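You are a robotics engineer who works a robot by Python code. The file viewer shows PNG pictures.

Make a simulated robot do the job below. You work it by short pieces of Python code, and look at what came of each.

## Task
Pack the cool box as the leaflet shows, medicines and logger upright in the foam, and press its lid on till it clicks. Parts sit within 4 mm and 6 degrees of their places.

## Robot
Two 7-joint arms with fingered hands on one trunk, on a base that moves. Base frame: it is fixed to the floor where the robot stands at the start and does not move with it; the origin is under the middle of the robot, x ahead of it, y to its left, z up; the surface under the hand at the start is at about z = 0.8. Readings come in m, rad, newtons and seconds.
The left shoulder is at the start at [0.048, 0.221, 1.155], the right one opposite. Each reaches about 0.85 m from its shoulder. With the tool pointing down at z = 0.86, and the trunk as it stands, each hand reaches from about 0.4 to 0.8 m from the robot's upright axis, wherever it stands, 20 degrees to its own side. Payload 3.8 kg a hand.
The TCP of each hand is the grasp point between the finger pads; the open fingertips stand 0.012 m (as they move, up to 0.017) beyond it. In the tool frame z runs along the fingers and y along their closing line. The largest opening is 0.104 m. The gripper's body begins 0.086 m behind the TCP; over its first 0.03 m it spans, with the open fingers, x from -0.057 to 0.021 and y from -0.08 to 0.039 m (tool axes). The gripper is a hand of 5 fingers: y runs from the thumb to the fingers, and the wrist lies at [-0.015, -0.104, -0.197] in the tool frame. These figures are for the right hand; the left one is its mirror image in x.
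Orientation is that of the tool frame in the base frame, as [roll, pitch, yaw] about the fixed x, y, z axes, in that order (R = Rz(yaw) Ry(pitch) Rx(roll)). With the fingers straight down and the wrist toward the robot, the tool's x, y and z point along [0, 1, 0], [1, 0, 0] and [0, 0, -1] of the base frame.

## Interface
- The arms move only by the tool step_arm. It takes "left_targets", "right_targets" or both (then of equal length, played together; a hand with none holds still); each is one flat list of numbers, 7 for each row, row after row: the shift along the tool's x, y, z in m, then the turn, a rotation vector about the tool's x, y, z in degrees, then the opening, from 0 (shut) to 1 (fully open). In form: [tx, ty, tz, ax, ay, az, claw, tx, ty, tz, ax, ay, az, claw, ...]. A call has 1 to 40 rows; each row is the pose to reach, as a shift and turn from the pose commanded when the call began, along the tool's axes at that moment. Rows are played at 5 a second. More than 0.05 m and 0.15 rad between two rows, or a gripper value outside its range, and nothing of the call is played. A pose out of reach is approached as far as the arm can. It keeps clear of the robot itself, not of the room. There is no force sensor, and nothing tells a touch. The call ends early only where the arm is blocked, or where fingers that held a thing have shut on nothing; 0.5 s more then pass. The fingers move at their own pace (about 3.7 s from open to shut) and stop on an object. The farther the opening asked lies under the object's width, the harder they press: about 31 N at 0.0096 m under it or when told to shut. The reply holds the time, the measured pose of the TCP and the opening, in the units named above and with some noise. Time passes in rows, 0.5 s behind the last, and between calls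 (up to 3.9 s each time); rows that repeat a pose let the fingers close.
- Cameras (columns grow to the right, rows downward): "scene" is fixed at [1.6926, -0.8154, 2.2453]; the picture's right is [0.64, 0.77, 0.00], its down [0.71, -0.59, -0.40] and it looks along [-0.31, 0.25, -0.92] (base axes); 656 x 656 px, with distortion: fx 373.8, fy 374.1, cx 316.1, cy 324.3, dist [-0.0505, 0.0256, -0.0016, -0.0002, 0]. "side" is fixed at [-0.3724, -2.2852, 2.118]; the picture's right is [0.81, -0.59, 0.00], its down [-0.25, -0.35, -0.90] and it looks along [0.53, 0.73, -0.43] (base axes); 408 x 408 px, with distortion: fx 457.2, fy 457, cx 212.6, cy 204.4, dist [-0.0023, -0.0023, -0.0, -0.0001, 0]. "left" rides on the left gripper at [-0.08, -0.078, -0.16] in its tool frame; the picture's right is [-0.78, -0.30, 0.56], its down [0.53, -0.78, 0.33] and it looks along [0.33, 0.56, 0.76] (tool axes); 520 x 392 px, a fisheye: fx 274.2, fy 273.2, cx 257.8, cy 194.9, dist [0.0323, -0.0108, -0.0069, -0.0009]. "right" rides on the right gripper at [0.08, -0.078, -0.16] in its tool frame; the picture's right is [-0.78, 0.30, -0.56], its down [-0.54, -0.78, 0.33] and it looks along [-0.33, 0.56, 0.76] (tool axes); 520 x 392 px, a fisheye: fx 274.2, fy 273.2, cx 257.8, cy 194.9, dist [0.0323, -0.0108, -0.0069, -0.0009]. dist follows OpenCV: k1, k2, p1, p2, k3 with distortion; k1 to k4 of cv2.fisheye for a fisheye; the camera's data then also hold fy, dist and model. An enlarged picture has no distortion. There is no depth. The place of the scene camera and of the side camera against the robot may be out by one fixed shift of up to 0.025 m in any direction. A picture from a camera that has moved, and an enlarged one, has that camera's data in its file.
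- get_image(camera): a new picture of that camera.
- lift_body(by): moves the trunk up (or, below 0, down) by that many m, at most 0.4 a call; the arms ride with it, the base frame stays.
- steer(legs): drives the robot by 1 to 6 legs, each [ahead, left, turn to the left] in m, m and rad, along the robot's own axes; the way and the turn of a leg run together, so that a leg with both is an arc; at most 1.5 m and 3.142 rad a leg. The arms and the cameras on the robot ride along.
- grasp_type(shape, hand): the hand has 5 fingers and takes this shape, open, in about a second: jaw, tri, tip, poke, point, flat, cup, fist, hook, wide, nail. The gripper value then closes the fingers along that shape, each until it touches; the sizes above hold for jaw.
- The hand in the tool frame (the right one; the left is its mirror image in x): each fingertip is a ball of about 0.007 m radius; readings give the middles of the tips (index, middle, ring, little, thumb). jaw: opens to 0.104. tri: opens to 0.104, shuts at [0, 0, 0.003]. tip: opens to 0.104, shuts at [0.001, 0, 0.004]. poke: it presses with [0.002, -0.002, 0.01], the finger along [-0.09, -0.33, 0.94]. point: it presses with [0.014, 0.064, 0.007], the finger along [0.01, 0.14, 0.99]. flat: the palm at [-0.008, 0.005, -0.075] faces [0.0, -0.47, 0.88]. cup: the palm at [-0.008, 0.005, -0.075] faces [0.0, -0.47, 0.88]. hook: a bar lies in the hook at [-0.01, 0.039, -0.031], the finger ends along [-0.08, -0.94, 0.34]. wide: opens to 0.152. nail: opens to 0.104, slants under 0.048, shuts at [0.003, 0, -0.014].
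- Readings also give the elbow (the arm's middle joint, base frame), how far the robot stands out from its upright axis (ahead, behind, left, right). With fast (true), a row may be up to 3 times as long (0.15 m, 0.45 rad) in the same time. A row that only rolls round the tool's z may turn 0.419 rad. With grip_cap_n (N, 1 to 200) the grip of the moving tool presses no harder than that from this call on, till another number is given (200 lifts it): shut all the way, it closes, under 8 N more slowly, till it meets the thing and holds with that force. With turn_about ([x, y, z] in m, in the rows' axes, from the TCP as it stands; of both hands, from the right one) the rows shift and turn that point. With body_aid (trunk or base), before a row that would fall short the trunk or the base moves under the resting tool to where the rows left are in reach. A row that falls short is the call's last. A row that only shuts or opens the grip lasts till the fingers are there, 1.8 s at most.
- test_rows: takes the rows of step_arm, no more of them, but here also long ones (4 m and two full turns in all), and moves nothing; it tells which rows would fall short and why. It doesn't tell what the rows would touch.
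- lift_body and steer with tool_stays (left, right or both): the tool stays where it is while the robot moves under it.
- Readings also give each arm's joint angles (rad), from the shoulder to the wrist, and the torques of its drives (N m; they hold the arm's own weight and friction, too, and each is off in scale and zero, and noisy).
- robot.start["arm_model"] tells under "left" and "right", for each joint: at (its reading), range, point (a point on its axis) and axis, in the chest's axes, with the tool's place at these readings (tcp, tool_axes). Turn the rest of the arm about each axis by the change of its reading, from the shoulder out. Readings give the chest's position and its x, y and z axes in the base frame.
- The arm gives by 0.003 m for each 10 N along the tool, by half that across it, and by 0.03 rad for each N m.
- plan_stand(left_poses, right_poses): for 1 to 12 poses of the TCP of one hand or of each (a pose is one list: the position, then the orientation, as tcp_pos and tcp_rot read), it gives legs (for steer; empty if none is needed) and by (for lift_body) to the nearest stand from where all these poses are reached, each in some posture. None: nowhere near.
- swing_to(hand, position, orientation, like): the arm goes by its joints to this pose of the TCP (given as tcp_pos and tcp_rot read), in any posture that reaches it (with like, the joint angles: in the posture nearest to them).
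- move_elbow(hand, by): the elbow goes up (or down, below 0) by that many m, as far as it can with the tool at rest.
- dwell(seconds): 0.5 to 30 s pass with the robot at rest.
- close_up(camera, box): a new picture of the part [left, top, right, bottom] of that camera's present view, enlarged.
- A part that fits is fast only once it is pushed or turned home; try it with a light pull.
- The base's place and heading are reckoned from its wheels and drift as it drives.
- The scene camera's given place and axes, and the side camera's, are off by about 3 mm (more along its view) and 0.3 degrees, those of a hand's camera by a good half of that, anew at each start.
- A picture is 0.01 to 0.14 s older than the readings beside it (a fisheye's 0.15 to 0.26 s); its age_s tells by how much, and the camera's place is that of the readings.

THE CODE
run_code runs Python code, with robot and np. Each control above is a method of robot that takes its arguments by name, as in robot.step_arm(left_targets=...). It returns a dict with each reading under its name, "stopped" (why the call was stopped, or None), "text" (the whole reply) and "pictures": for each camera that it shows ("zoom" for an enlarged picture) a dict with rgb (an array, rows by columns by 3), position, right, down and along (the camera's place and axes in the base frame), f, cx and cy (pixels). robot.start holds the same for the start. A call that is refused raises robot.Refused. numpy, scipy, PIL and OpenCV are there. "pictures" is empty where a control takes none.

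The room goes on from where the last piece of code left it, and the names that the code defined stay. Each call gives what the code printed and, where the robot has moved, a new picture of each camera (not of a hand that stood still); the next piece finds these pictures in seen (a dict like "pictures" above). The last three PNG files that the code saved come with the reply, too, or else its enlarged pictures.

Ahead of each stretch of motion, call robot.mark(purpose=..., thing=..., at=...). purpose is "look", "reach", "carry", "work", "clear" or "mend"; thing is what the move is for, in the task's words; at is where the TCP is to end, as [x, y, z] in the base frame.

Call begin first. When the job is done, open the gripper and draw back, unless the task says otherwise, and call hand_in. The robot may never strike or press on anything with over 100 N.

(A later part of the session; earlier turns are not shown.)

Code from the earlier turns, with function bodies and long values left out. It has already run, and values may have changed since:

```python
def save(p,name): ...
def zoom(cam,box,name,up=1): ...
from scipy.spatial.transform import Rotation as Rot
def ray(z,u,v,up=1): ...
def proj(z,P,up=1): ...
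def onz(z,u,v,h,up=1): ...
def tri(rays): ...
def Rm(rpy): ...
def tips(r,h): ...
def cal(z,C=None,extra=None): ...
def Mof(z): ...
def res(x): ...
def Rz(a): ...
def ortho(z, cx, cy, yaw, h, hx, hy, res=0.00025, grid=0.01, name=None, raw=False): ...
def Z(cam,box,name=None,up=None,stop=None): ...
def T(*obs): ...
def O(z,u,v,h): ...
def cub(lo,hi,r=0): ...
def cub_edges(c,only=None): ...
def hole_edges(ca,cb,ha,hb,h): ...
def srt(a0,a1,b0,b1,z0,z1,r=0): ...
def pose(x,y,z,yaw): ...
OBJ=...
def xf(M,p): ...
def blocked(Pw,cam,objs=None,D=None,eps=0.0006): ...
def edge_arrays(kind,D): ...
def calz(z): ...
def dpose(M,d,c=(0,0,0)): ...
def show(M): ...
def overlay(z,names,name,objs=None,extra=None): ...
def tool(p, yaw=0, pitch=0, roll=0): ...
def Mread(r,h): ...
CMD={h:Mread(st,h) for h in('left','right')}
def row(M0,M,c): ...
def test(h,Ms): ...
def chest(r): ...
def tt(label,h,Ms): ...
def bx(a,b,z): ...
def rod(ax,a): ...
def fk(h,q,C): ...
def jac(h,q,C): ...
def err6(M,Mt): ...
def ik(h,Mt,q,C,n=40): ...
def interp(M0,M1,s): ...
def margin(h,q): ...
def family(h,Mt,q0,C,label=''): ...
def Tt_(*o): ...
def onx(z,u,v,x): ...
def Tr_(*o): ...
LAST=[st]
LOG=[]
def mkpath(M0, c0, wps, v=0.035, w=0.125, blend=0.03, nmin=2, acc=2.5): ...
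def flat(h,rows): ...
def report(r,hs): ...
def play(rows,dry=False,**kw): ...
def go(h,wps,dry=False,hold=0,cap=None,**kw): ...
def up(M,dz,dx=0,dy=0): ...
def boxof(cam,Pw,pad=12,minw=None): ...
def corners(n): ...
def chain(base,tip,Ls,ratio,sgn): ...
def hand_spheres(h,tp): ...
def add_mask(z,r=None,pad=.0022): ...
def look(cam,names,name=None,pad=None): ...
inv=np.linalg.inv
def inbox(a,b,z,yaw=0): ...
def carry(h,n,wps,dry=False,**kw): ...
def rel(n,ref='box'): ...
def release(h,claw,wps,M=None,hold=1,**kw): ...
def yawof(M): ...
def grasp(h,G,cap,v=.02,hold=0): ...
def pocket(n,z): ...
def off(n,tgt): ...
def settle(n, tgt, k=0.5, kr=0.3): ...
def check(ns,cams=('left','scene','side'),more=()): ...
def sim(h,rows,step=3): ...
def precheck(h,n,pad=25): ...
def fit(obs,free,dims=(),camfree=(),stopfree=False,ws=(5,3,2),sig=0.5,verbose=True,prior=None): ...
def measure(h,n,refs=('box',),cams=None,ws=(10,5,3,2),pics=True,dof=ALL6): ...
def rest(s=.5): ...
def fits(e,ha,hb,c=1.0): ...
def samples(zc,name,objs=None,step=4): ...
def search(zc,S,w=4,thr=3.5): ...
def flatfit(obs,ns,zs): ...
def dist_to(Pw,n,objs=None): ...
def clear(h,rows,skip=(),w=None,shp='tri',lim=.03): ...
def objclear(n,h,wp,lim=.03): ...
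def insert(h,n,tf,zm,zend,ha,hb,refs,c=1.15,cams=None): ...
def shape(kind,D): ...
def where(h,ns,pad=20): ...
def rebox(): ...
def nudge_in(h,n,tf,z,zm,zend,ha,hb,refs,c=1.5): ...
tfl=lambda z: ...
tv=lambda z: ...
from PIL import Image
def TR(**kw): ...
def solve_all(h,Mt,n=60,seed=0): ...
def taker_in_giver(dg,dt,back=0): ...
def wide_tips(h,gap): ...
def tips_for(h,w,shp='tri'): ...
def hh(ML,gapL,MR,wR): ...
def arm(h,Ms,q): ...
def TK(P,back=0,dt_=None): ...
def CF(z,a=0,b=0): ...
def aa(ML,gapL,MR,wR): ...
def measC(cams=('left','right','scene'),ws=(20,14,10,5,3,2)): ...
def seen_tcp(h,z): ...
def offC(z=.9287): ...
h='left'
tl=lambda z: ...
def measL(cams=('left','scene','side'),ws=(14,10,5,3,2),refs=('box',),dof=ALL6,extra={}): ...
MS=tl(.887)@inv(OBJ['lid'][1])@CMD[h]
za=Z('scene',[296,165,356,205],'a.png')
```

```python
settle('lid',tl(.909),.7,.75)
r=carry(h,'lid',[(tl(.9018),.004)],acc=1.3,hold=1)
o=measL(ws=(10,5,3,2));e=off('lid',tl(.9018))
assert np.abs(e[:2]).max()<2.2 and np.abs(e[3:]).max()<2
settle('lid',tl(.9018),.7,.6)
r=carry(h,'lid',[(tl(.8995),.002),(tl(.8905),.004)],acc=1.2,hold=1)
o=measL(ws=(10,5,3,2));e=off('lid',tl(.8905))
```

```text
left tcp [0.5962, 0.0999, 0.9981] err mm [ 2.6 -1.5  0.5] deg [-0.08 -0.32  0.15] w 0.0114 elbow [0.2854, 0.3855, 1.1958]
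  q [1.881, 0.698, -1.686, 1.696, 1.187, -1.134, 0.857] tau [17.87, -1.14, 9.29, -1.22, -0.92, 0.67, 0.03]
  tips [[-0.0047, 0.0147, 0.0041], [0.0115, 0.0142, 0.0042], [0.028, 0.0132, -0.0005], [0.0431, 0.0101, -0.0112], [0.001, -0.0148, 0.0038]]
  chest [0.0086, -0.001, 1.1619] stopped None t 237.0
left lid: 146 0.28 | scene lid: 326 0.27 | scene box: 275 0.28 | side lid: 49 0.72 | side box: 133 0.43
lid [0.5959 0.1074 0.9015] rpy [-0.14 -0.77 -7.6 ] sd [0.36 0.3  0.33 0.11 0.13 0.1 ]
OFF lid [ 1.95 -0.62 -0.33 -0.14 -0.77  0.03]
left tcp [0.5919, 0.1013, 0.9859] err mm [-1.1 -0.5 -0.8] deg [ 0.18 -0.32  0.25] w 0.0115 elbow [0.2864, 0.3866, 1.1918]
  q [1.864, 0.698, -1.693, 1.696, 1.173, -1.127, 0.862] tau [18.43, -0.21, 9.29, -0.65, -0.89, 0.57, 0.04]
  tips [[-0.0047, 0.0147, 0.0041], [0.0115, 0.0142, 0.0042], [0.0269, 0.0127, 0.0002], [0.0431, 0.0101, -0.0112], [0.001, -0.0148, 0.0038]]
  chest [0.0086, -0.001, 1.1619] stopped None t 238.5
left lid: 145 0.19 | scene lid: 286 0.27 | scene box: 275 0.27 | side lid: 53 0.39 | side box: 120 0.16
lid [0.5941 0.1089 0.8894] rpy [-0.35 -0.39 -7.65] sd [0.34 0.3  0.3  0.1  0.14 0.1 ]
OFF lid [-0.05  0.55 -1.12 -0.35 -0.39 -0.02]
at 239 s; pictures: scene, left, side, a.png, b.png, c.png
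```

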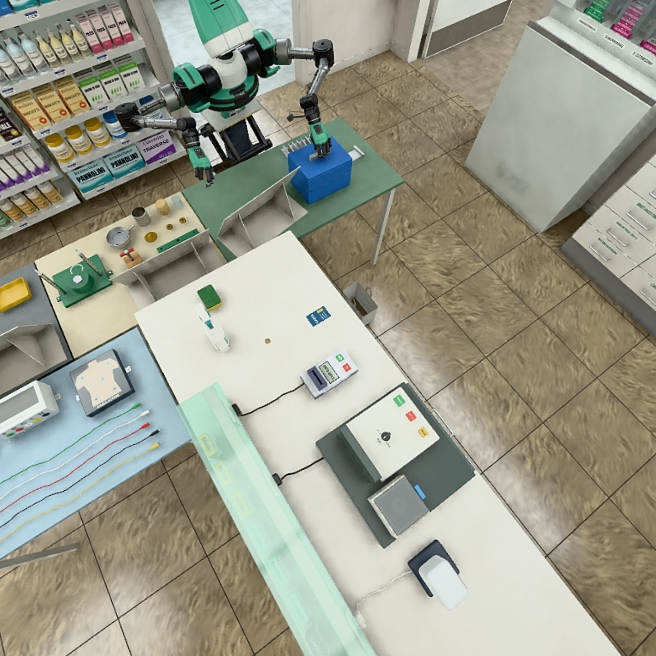

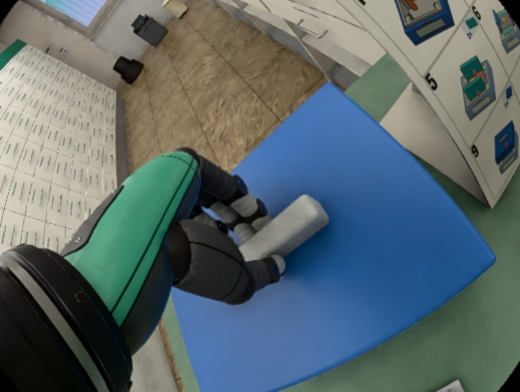

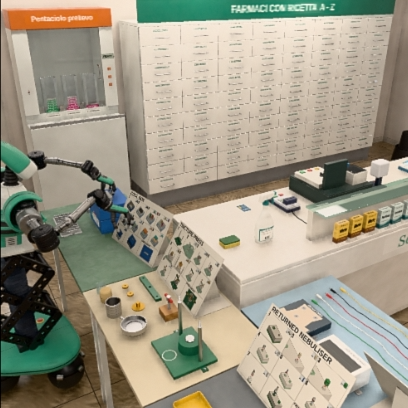

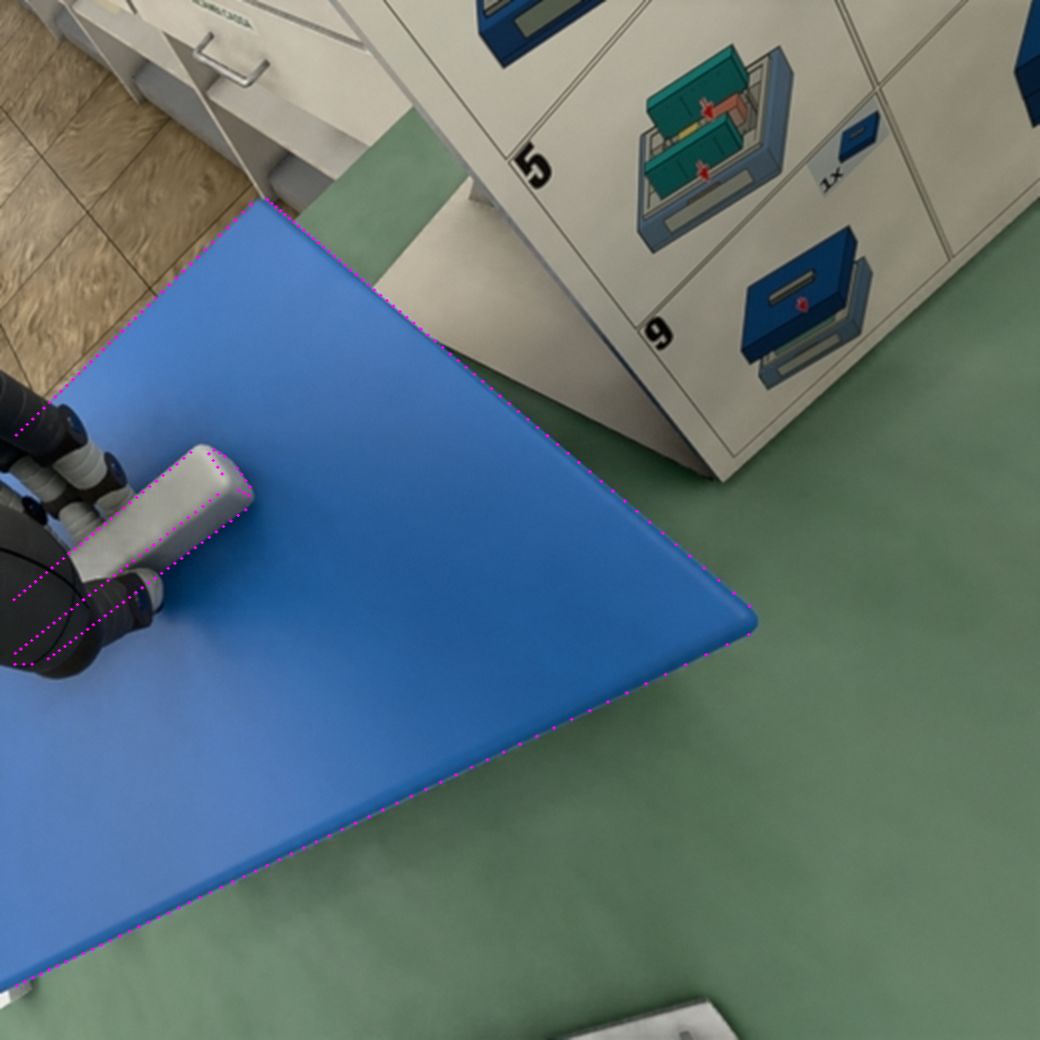

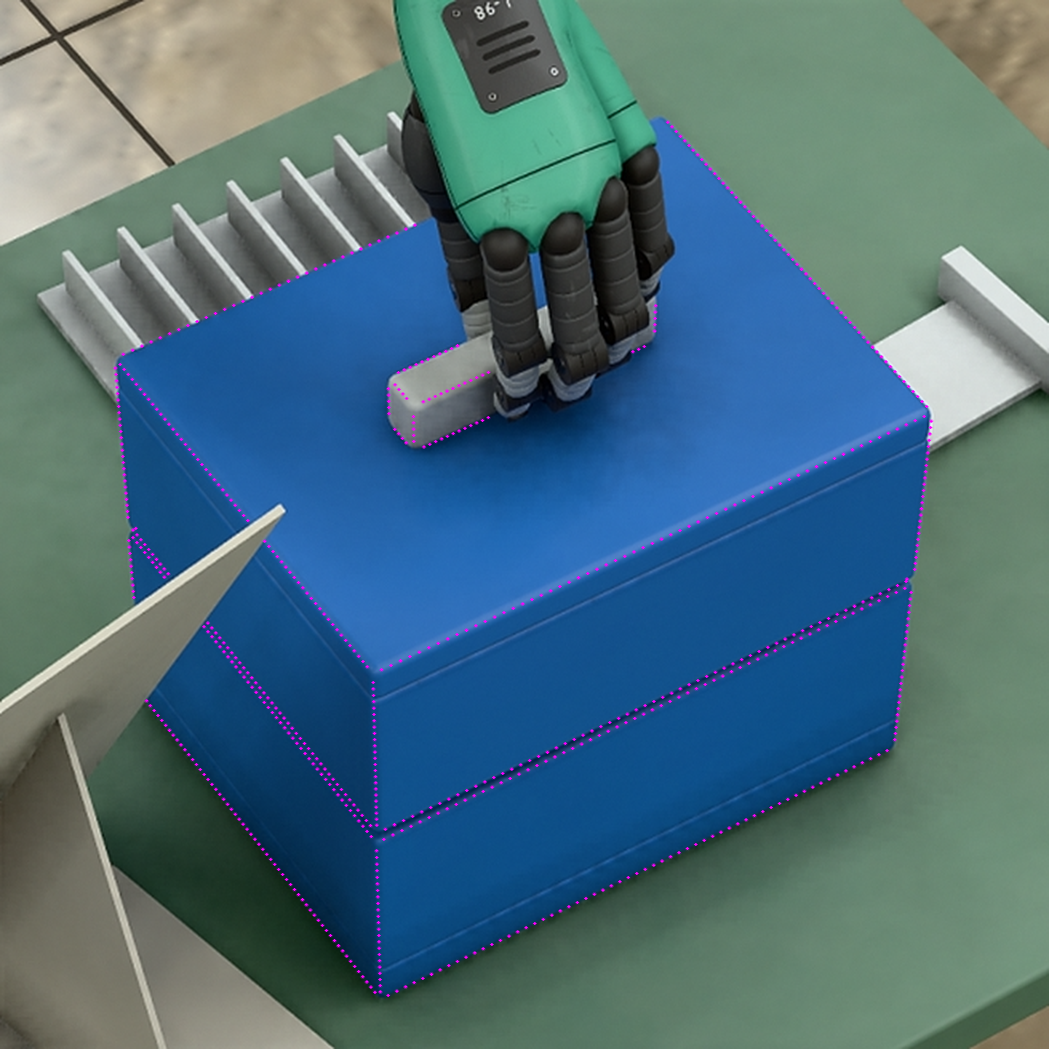

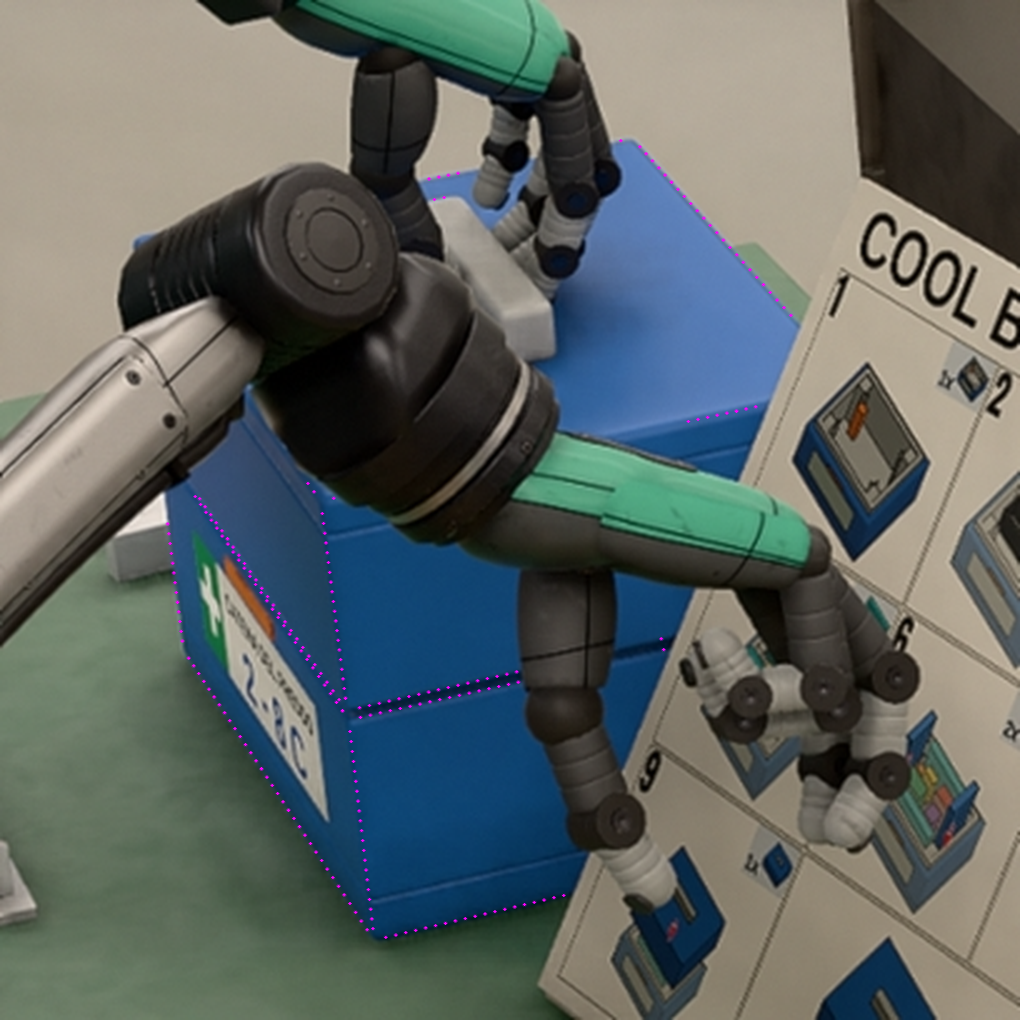

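```python
kt=[k for k in LAST[0] if 'torq' in k and 'left' in k][0]
recs={s:(cm,rr) for s,cm,rr in LOG}
tfree=np.mean([recs[s][1][kt] for s in(93,94,95,98,99,100,101)],0)
def wrench(rr):
    M,p,J=jac('left',np.array(rr['left_joint angles']),chest(rr));dtq=np.array(rr[kt])-tfree
    sg=np.array([.4,.5,.3,.4,.15,.1,.05]);A=np.r_[J.T/sg[:,None],np.diag([0,0,0,1/.3,1/.3,1/.3])];b=np.r_[dtq/sg,np.zeros(6)]
    w=np.linalg.lstsq(A,b,rcond=None)[0];print('force beyond carrying the lid',w[:3].round(1),'moment',w[3:].round(2),'resid',(dtq-J.T@w).round(2));return w
for s in(96,97,98,101): wrench(recs[s][1])
for s,cm,rr in LOG[-18:]:
    if abs(rr['left_tcp_pos'][0]-.595)<.01 and s<90: print(s,end=' ');wrench(rr)
```

```text
force beyond carrying the lid [  2.   -2.2 -16.6] moment [0.04 0.04 0.06] resid [-0.53 -0.05  0.38 -0.07 -0.04 -0.03 -0.  ]
force beyond carrying the lid [  1.2  -4.6 -30. ] moment [-0.21  0.11 -0.09] resid [-0.86  0.37  0.61 -0.11  0.   -0.01 -0.01]
force beyond carrying the lid [-0.8  1.   0.4] moment [-0.18 -0.09 -0.04] resid [ 0.2   0.36 -0.17  0.21  0.01  0.03  0.  ]
force beyond carrying the lid [-1.3  0.8  0.9] moment [-0.1  -0.08 -0.08] resid [ 0.14  0.27 -0.13  0.17  0.    0.03  0.  ]
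85 force beyond carrying the lid [ 0.5 -1.  -0.5] moment [ 0.05  0.21 -0.03] resid [ 0.08 -0.33 -0.02 -0.36  0.08 -0.01 -0.01]
86 force beyond carrying the lid [ 0.8 -0.9 -0.8] moment [ 0.02  0.2  -0.12] resid [-0.2  -0.14  0.18 -0.34  0.08 -0.01 -0.01]
87 force beyond carrying the lid [-0.8  0.6 -2.4] moment [-0.15  0.07 -0.14] resid [ 0.02  0.2  -0.02 -0.1   0.06  0.02 -0.01]
at 239 s; pictures: none, as the robot has not moved
```

```python
settle('lid',tl(.890),.3,.5);OBJ['lid'][1][2,3]=.890
MS=tl(.887)@inv(OBJ['lid'][1])@CMD[h];print(MS[:3,3])
robot.mark(purpose='work',thing='lid',at=[float(x) for x in MS[:3,3]])
r=go(h,[(up(MS,-.020),0,.005)],acc=1.2,cap=30);wrench(r)
o=measL(ws=(10,5,3,2));e=off('lid',tl(.887))
r=go(h,[(up(MS,-.031),0,.004)],acc=1.2,hold=1);wrench(r)
o=measL(ws=(10,5,3,2));e=off('lid',tl(.887))
zd=Z('scene',[296,165,356,205],'b.png');Z('right',[0,0,45,45],'c.png');
```

```text
[0.5933 0.1013 0.9836]
left tcp [0.5929, 0.0998, 0.9817] err mm [-0.4 -1.5 18.1] deg [-0.45 -1.28 -0.16] w 0.0107 elbow [0.2886, 0.3859, 1.1865]
  q [1.843, 0.698, -1.688, 1.693, 1.152, -1.107, 0.864] tau [-0.25, -1.48, -3.16, 1.16, 1.41, -0.94, -0.02]
  tips [[-0.0047, 0.0147, 0.0041], [0.0121, 0.014, 0.0034], [0.0269, 0.0127, 0.0002], [0.0421, 0.0082, -0.0133], [0.0006, -0.0143, 0.0026]]
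  chest [0.0046, -0.0007, 1.1608] stopped None t 239.9
force beyond carrying the lid [  0.1  -1.7 -31. ] moment [-0.27 -0.04 -0.11] resid [-1.27  0.68  0.86  0.15 -0.07 -0.01 -0.01]
left lid: 144 0.24 | scene lid: 282 0.19 | scene box: 289 0.28 | side lid: 31 0.55 | side box: 119 0.21
lid [0.5944 0.1083 0.8874] rpy [-0.16 -0.1  -8.01] sd [0.33 0.3  0.31 0.14 0.17 0.1 ]
OFF lid [ 0.28 -0.01  0.43 -0.16 -0.1  -0.38]
left tcp [0.593, 0.0995, 0.9813] err mm [-0.3 -1.8 28.7] deg [-0.65 -1.88 -0.08] w 0.0112 elbow [0.284, 0.3834, 1.188]
  q [1.859, 0.696, -1.71, 1.693, 1.152, -1.089, 0.876] tau [-8.63, -4.23, -8.93, 1.98, 2.82, -1.47, -0.13]
  tips [[-0.0051, 0.0139, 0.0034], [0.0121, 0.014, 0.0034], [0.0269, 0.0127, 0.0002], [0.0421, 0.0082, -0.0133], [0.0006, -0.0143, 0.0026]]
  chest [0.0021, 0.0003, 1.1609] stopped None t 241.0
force beyond carrying the lid [  2.1  -5.3 -45.6] moment [-0.04  0.34 -0.15] resid [-1.49  0.01  1.11 -0.56  0.02 -0.06 -0.02]
left lid: 144 0.30 | scene lid: 282 0.22 | scene box: 289 0.29 | side lid: 34 0.66 | side box: 120 0.18
lid [0.5944 0.1082 0.8875] rpy [-0.18 -0.15 -8.01] sd [0.4  0.35 0.36 0.15 0.17 0.1 ]
OFF lid [ 0.28 -0.07  0.47 -0.18 -0.15 -0.38]
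at 241 s; pictures: scene, right, left, side, a.png, b.png, c.png
```

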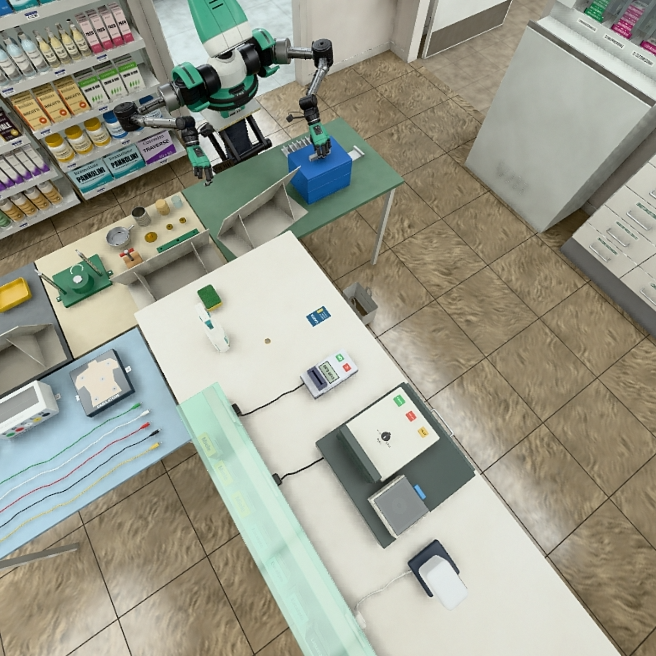

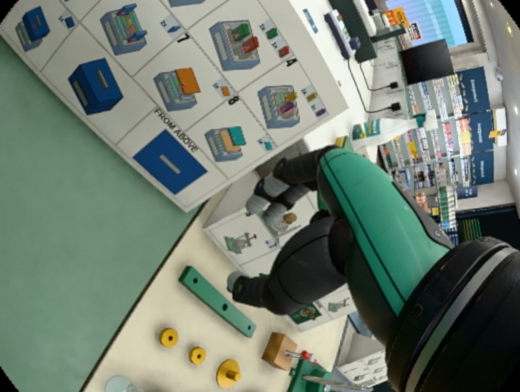

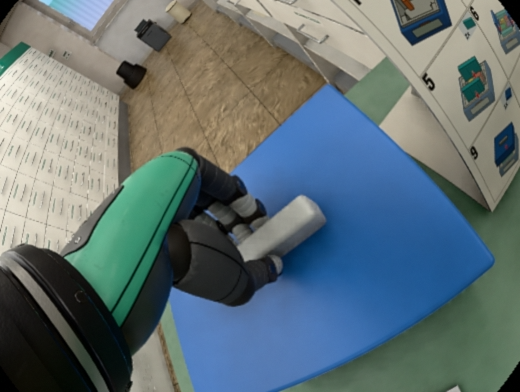

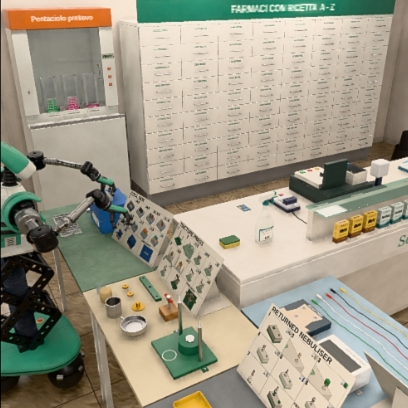

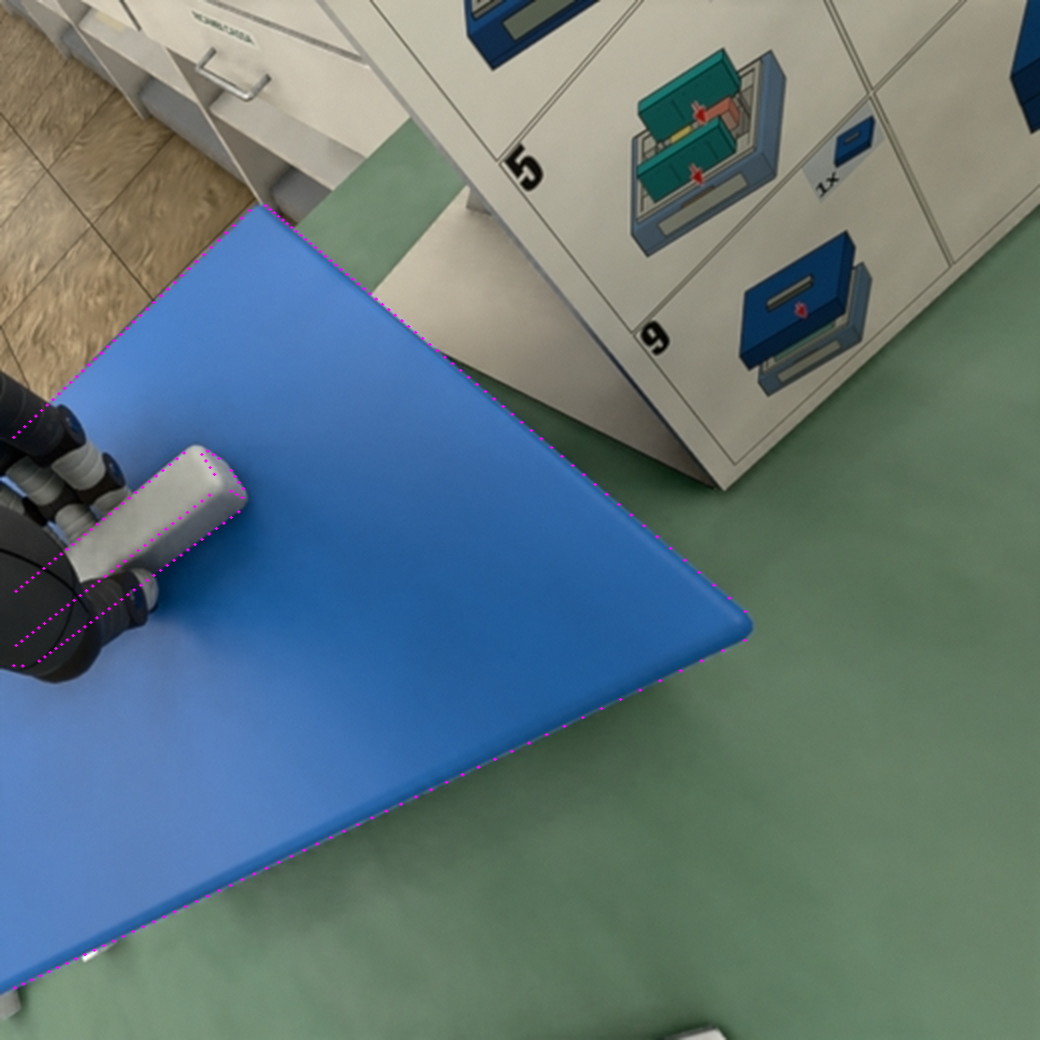

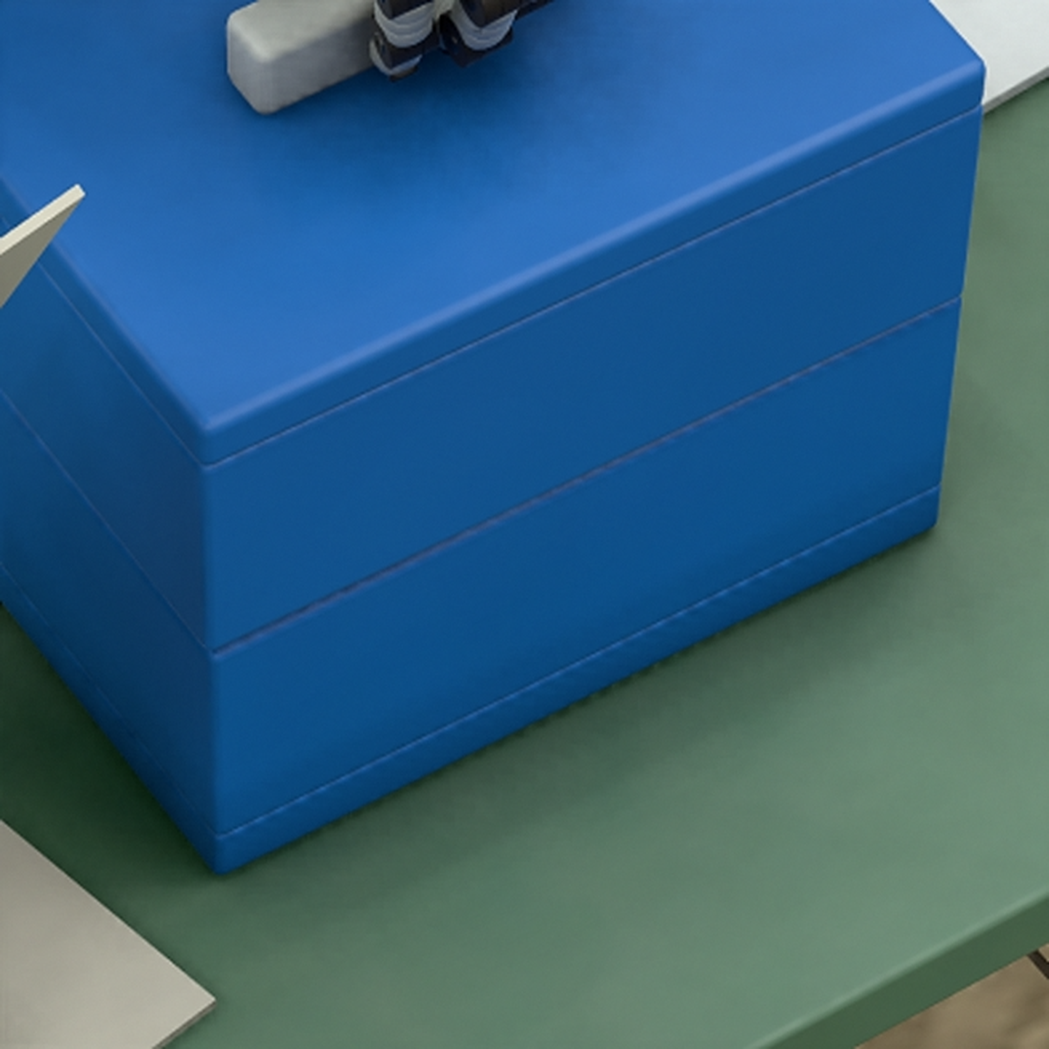

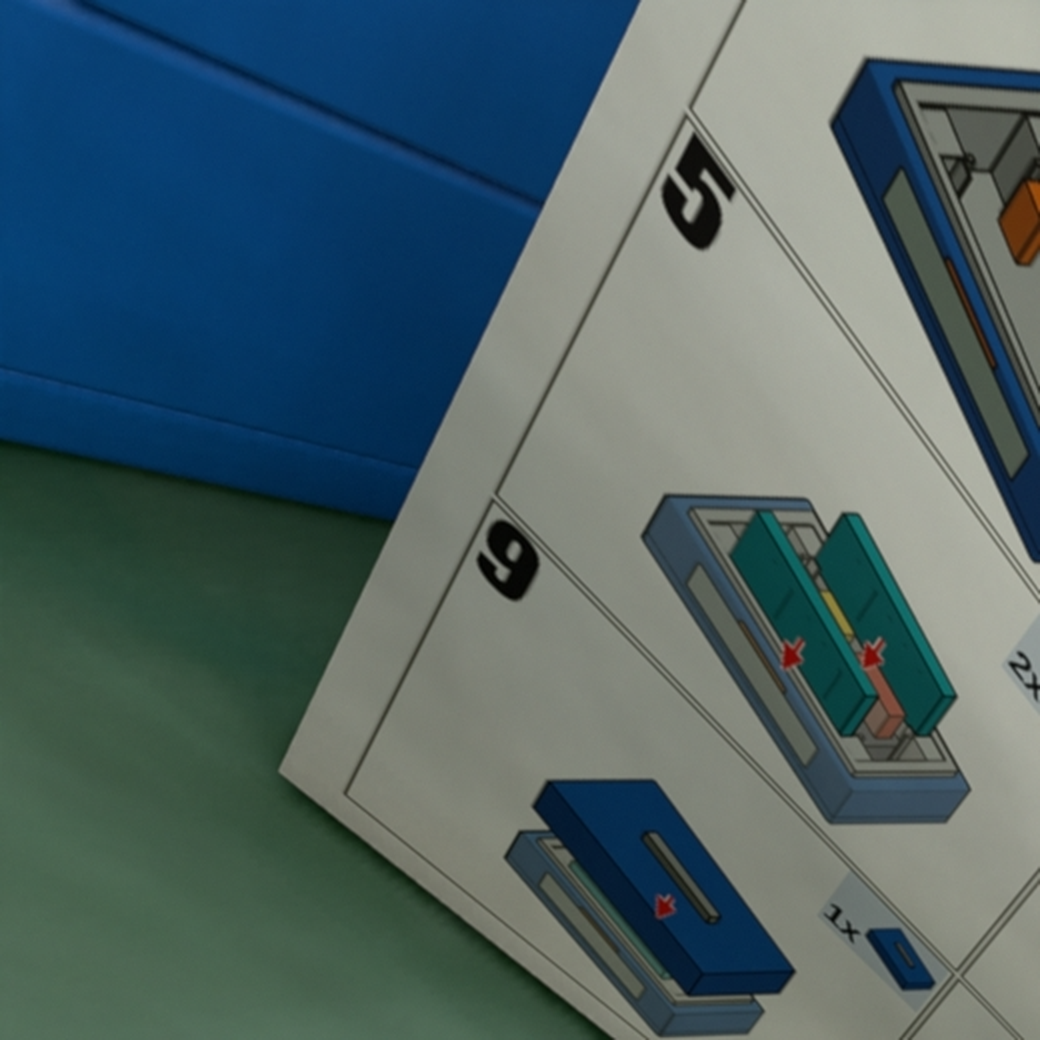

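```python
r=go(h,[(up(MS,-.008),0,.008),(up(MS,-.0015),0,.003)],acc=1.2,hold=1,cap=17);w=wrench(r)
o=measL(ws=(10,5,3,2));e=off('lid',tl(.887))
ze=Z('scene',[296,165,356,205],'b.png');Z('right',[0,0,45,45],'c.png');
```

```text
left tcp [0.5942, 0.0997, 0.9834] err mm [ 0.9 -1.6  1.3] deg [-0.26 -0.02 -0.14] w 0.0117 elbow [0.29, 0.3856, 1.1931]
  q [1.866, 0.695, -1.696, 1.691, 1.183, -1.121, 0.855] tau [14.82, -0.81, 6.83, -0.68, -0.33, -0.06, -0.04]
  tips [[-0.0069, 0.0149, 0.0051], [0.0098, 0.014, 0.004], [0.0273, 0.012, -0.0001], [0.0426, 0.0079, -0.0122], [0.0003, -0.0149, 0.0037]]
  chest [0.0088, -0.0017, 1.1608] stopped None t 242.5
force beyond carrying the lid [-1.5  0.7 -4.7] moment [ 0.03  0.14 -0.05] resid [-0.15 -0.16  0.14 -0.24  0.03 -0.01 -0.01]
left lid: 146 0.15 | scene lid: 281 0.39 | scene box: 289 0.29 | side lid: 35 0.86 | side box: 119 0.22
lid [0.5944 0.1082 0.8875] rpy [-0.23 -0.29 -8.  ] sd [0.41 0.36 0.37 0.15 0.2  0.1 ]
OFF lid [ 0.28 -0.02  0.48 -0.23 -0.29 -0.37]
at 243 s; pictures: scene, right, side, a.png, b.png, c.png
```

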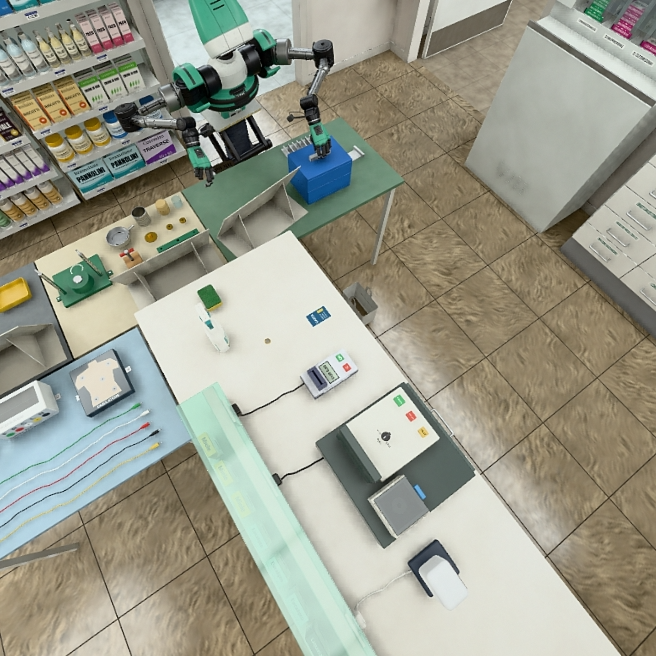

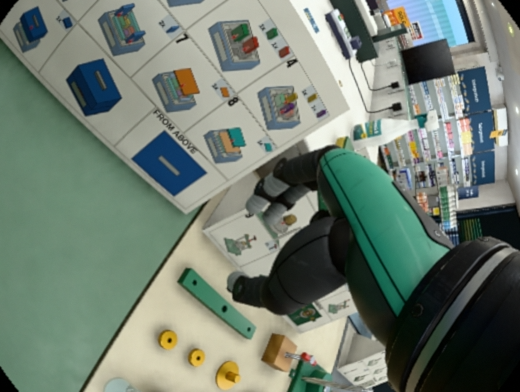

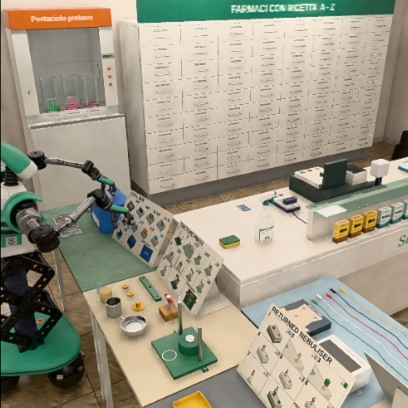

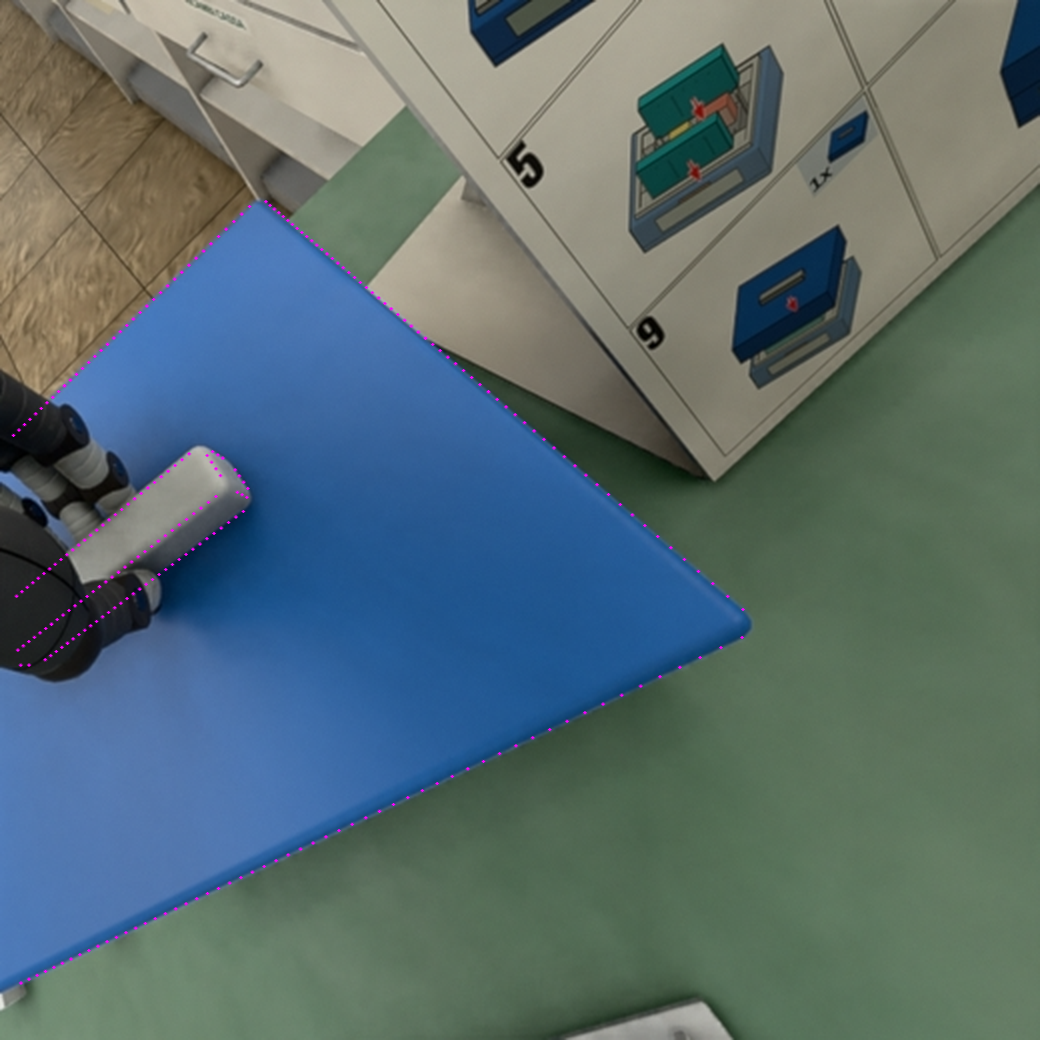

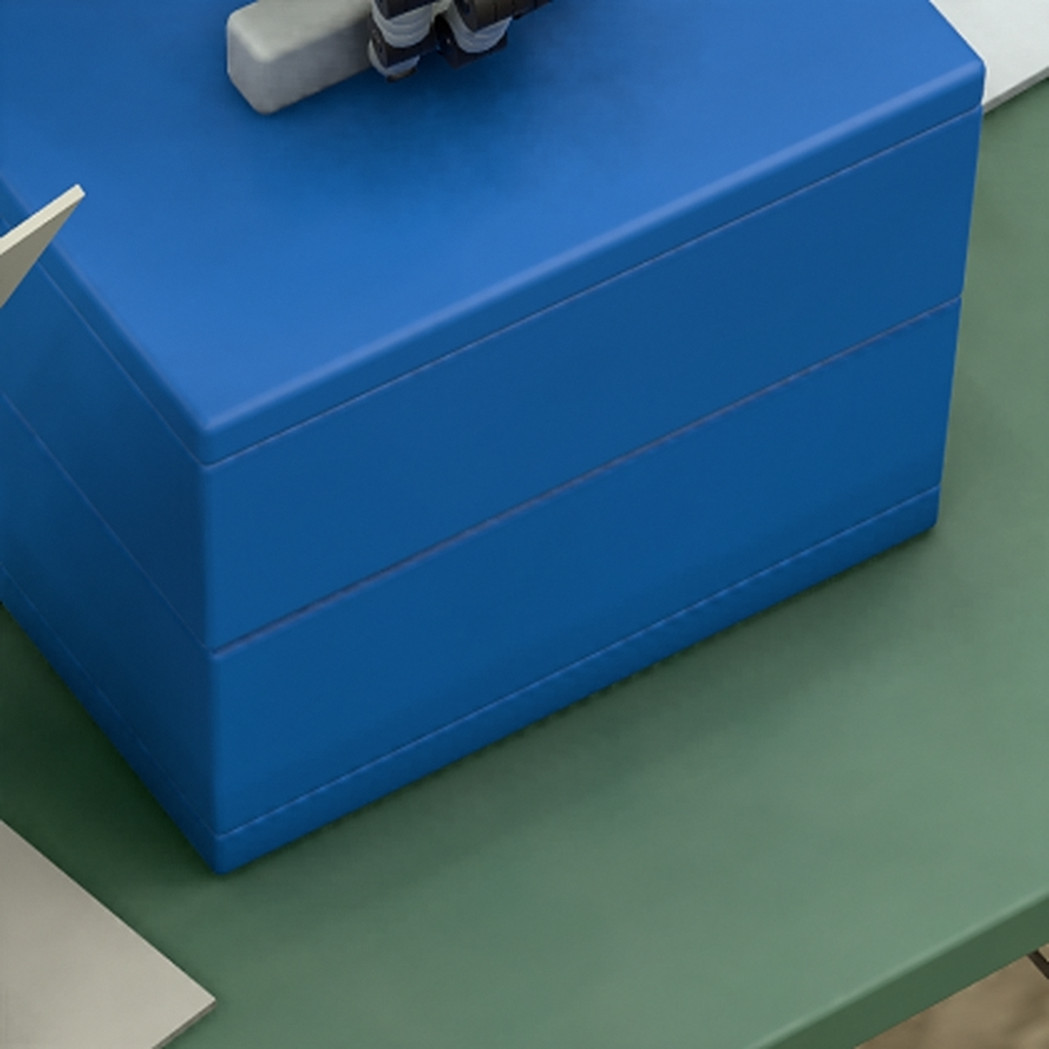

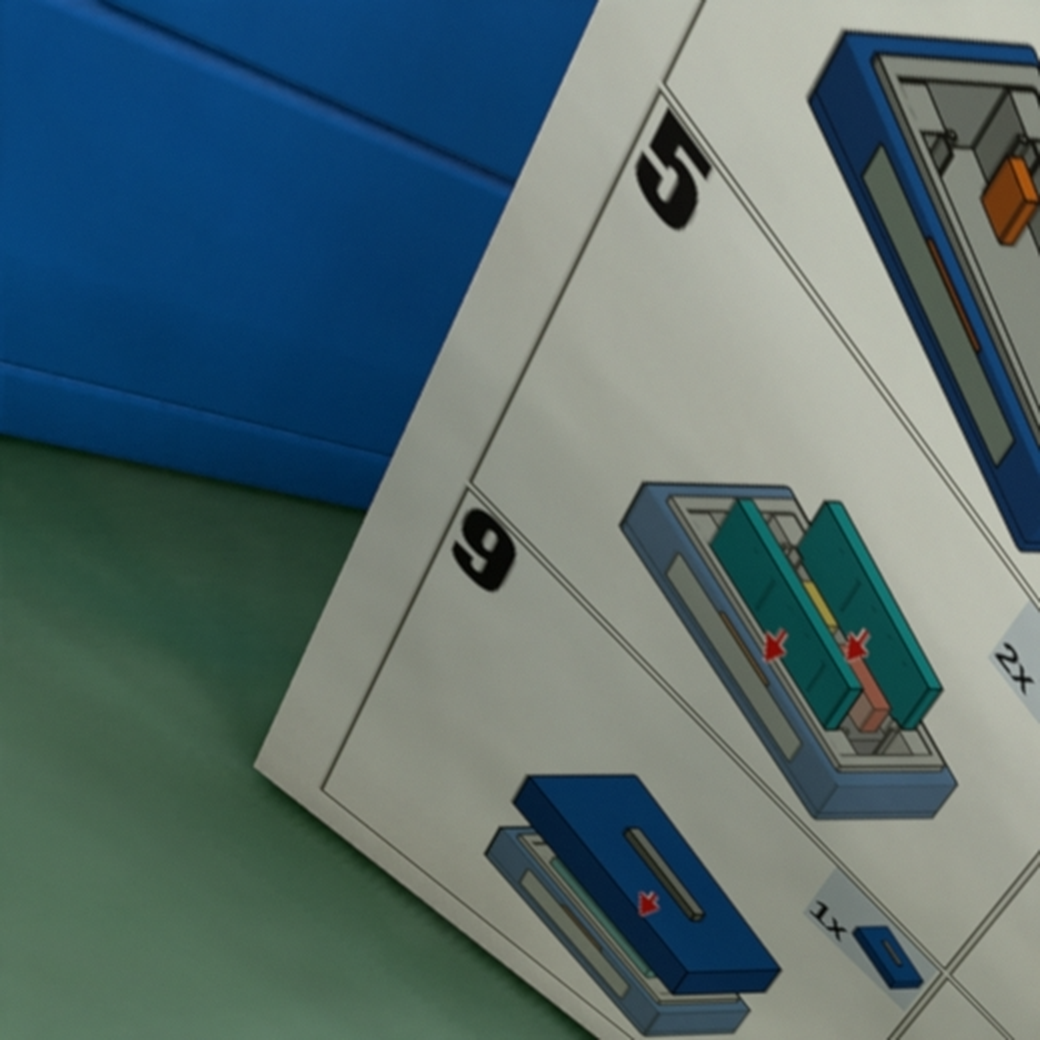

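```python
r=go(h,[(up(MS,.0023),0,.0015)],acc=1.2,hold=1);w=wrench(r)
o=measL(ws=(10,5,3,2));e=off('lid',tl(.887))
zf=Z('scene',[296,165,356,205],'b.png');Z('right',[0,0,45,45],'c.png');
```

```text
left tcp [0.5941, 0.1, 0.9839] err mm [ 0.8 -1.3 -2. ] deg [-0.15  0.19 -0.12] w 0.0116 elbow [0.29, 0.3856, 1.1931]
  q [1.866, 0.695, -1.695, 1.689, 1.189, -1.126, 0.85] tau [18.2, 0.28, 8.89, -0.76, -0.78, 0.06, 0.01]
  tips [[-0.0069, 0.0149, 0.0051], [0.0098, 0.014, 0.004], [0.0277, 0.0127, -0.0001], [0.0426, 0.0079, -0.0122], [0.0003, -0.0149, 0.0037]]
  chest [0.0093, -0.0009, 1.16] stopped None t 243.6
force beyond carrying the lid [-2.9  2.3  1.1] moment [-0.06 -0.03 -0.01] resid [ 0.12  0.12 -0.1   0.08  0.01  0.01  0.  ]
left lid: 146 0.19 | scene lid: 283 0.23 | scene box: 289 0.27 | side lid: 26 0.85 | side box: 118 0.28
lid [0.595  0.1077 0.888 ] rpy [-0.22 -0.19 -8.04] sd [0.42 0.37 0.38 0.14 0.18 0.1 ]
OFF lid [ 0.95 -0.48  1.02 -0.22 -0.19 -0.41]
at 244 s; pictures: scene, side, a.png, b.png, c.png
```

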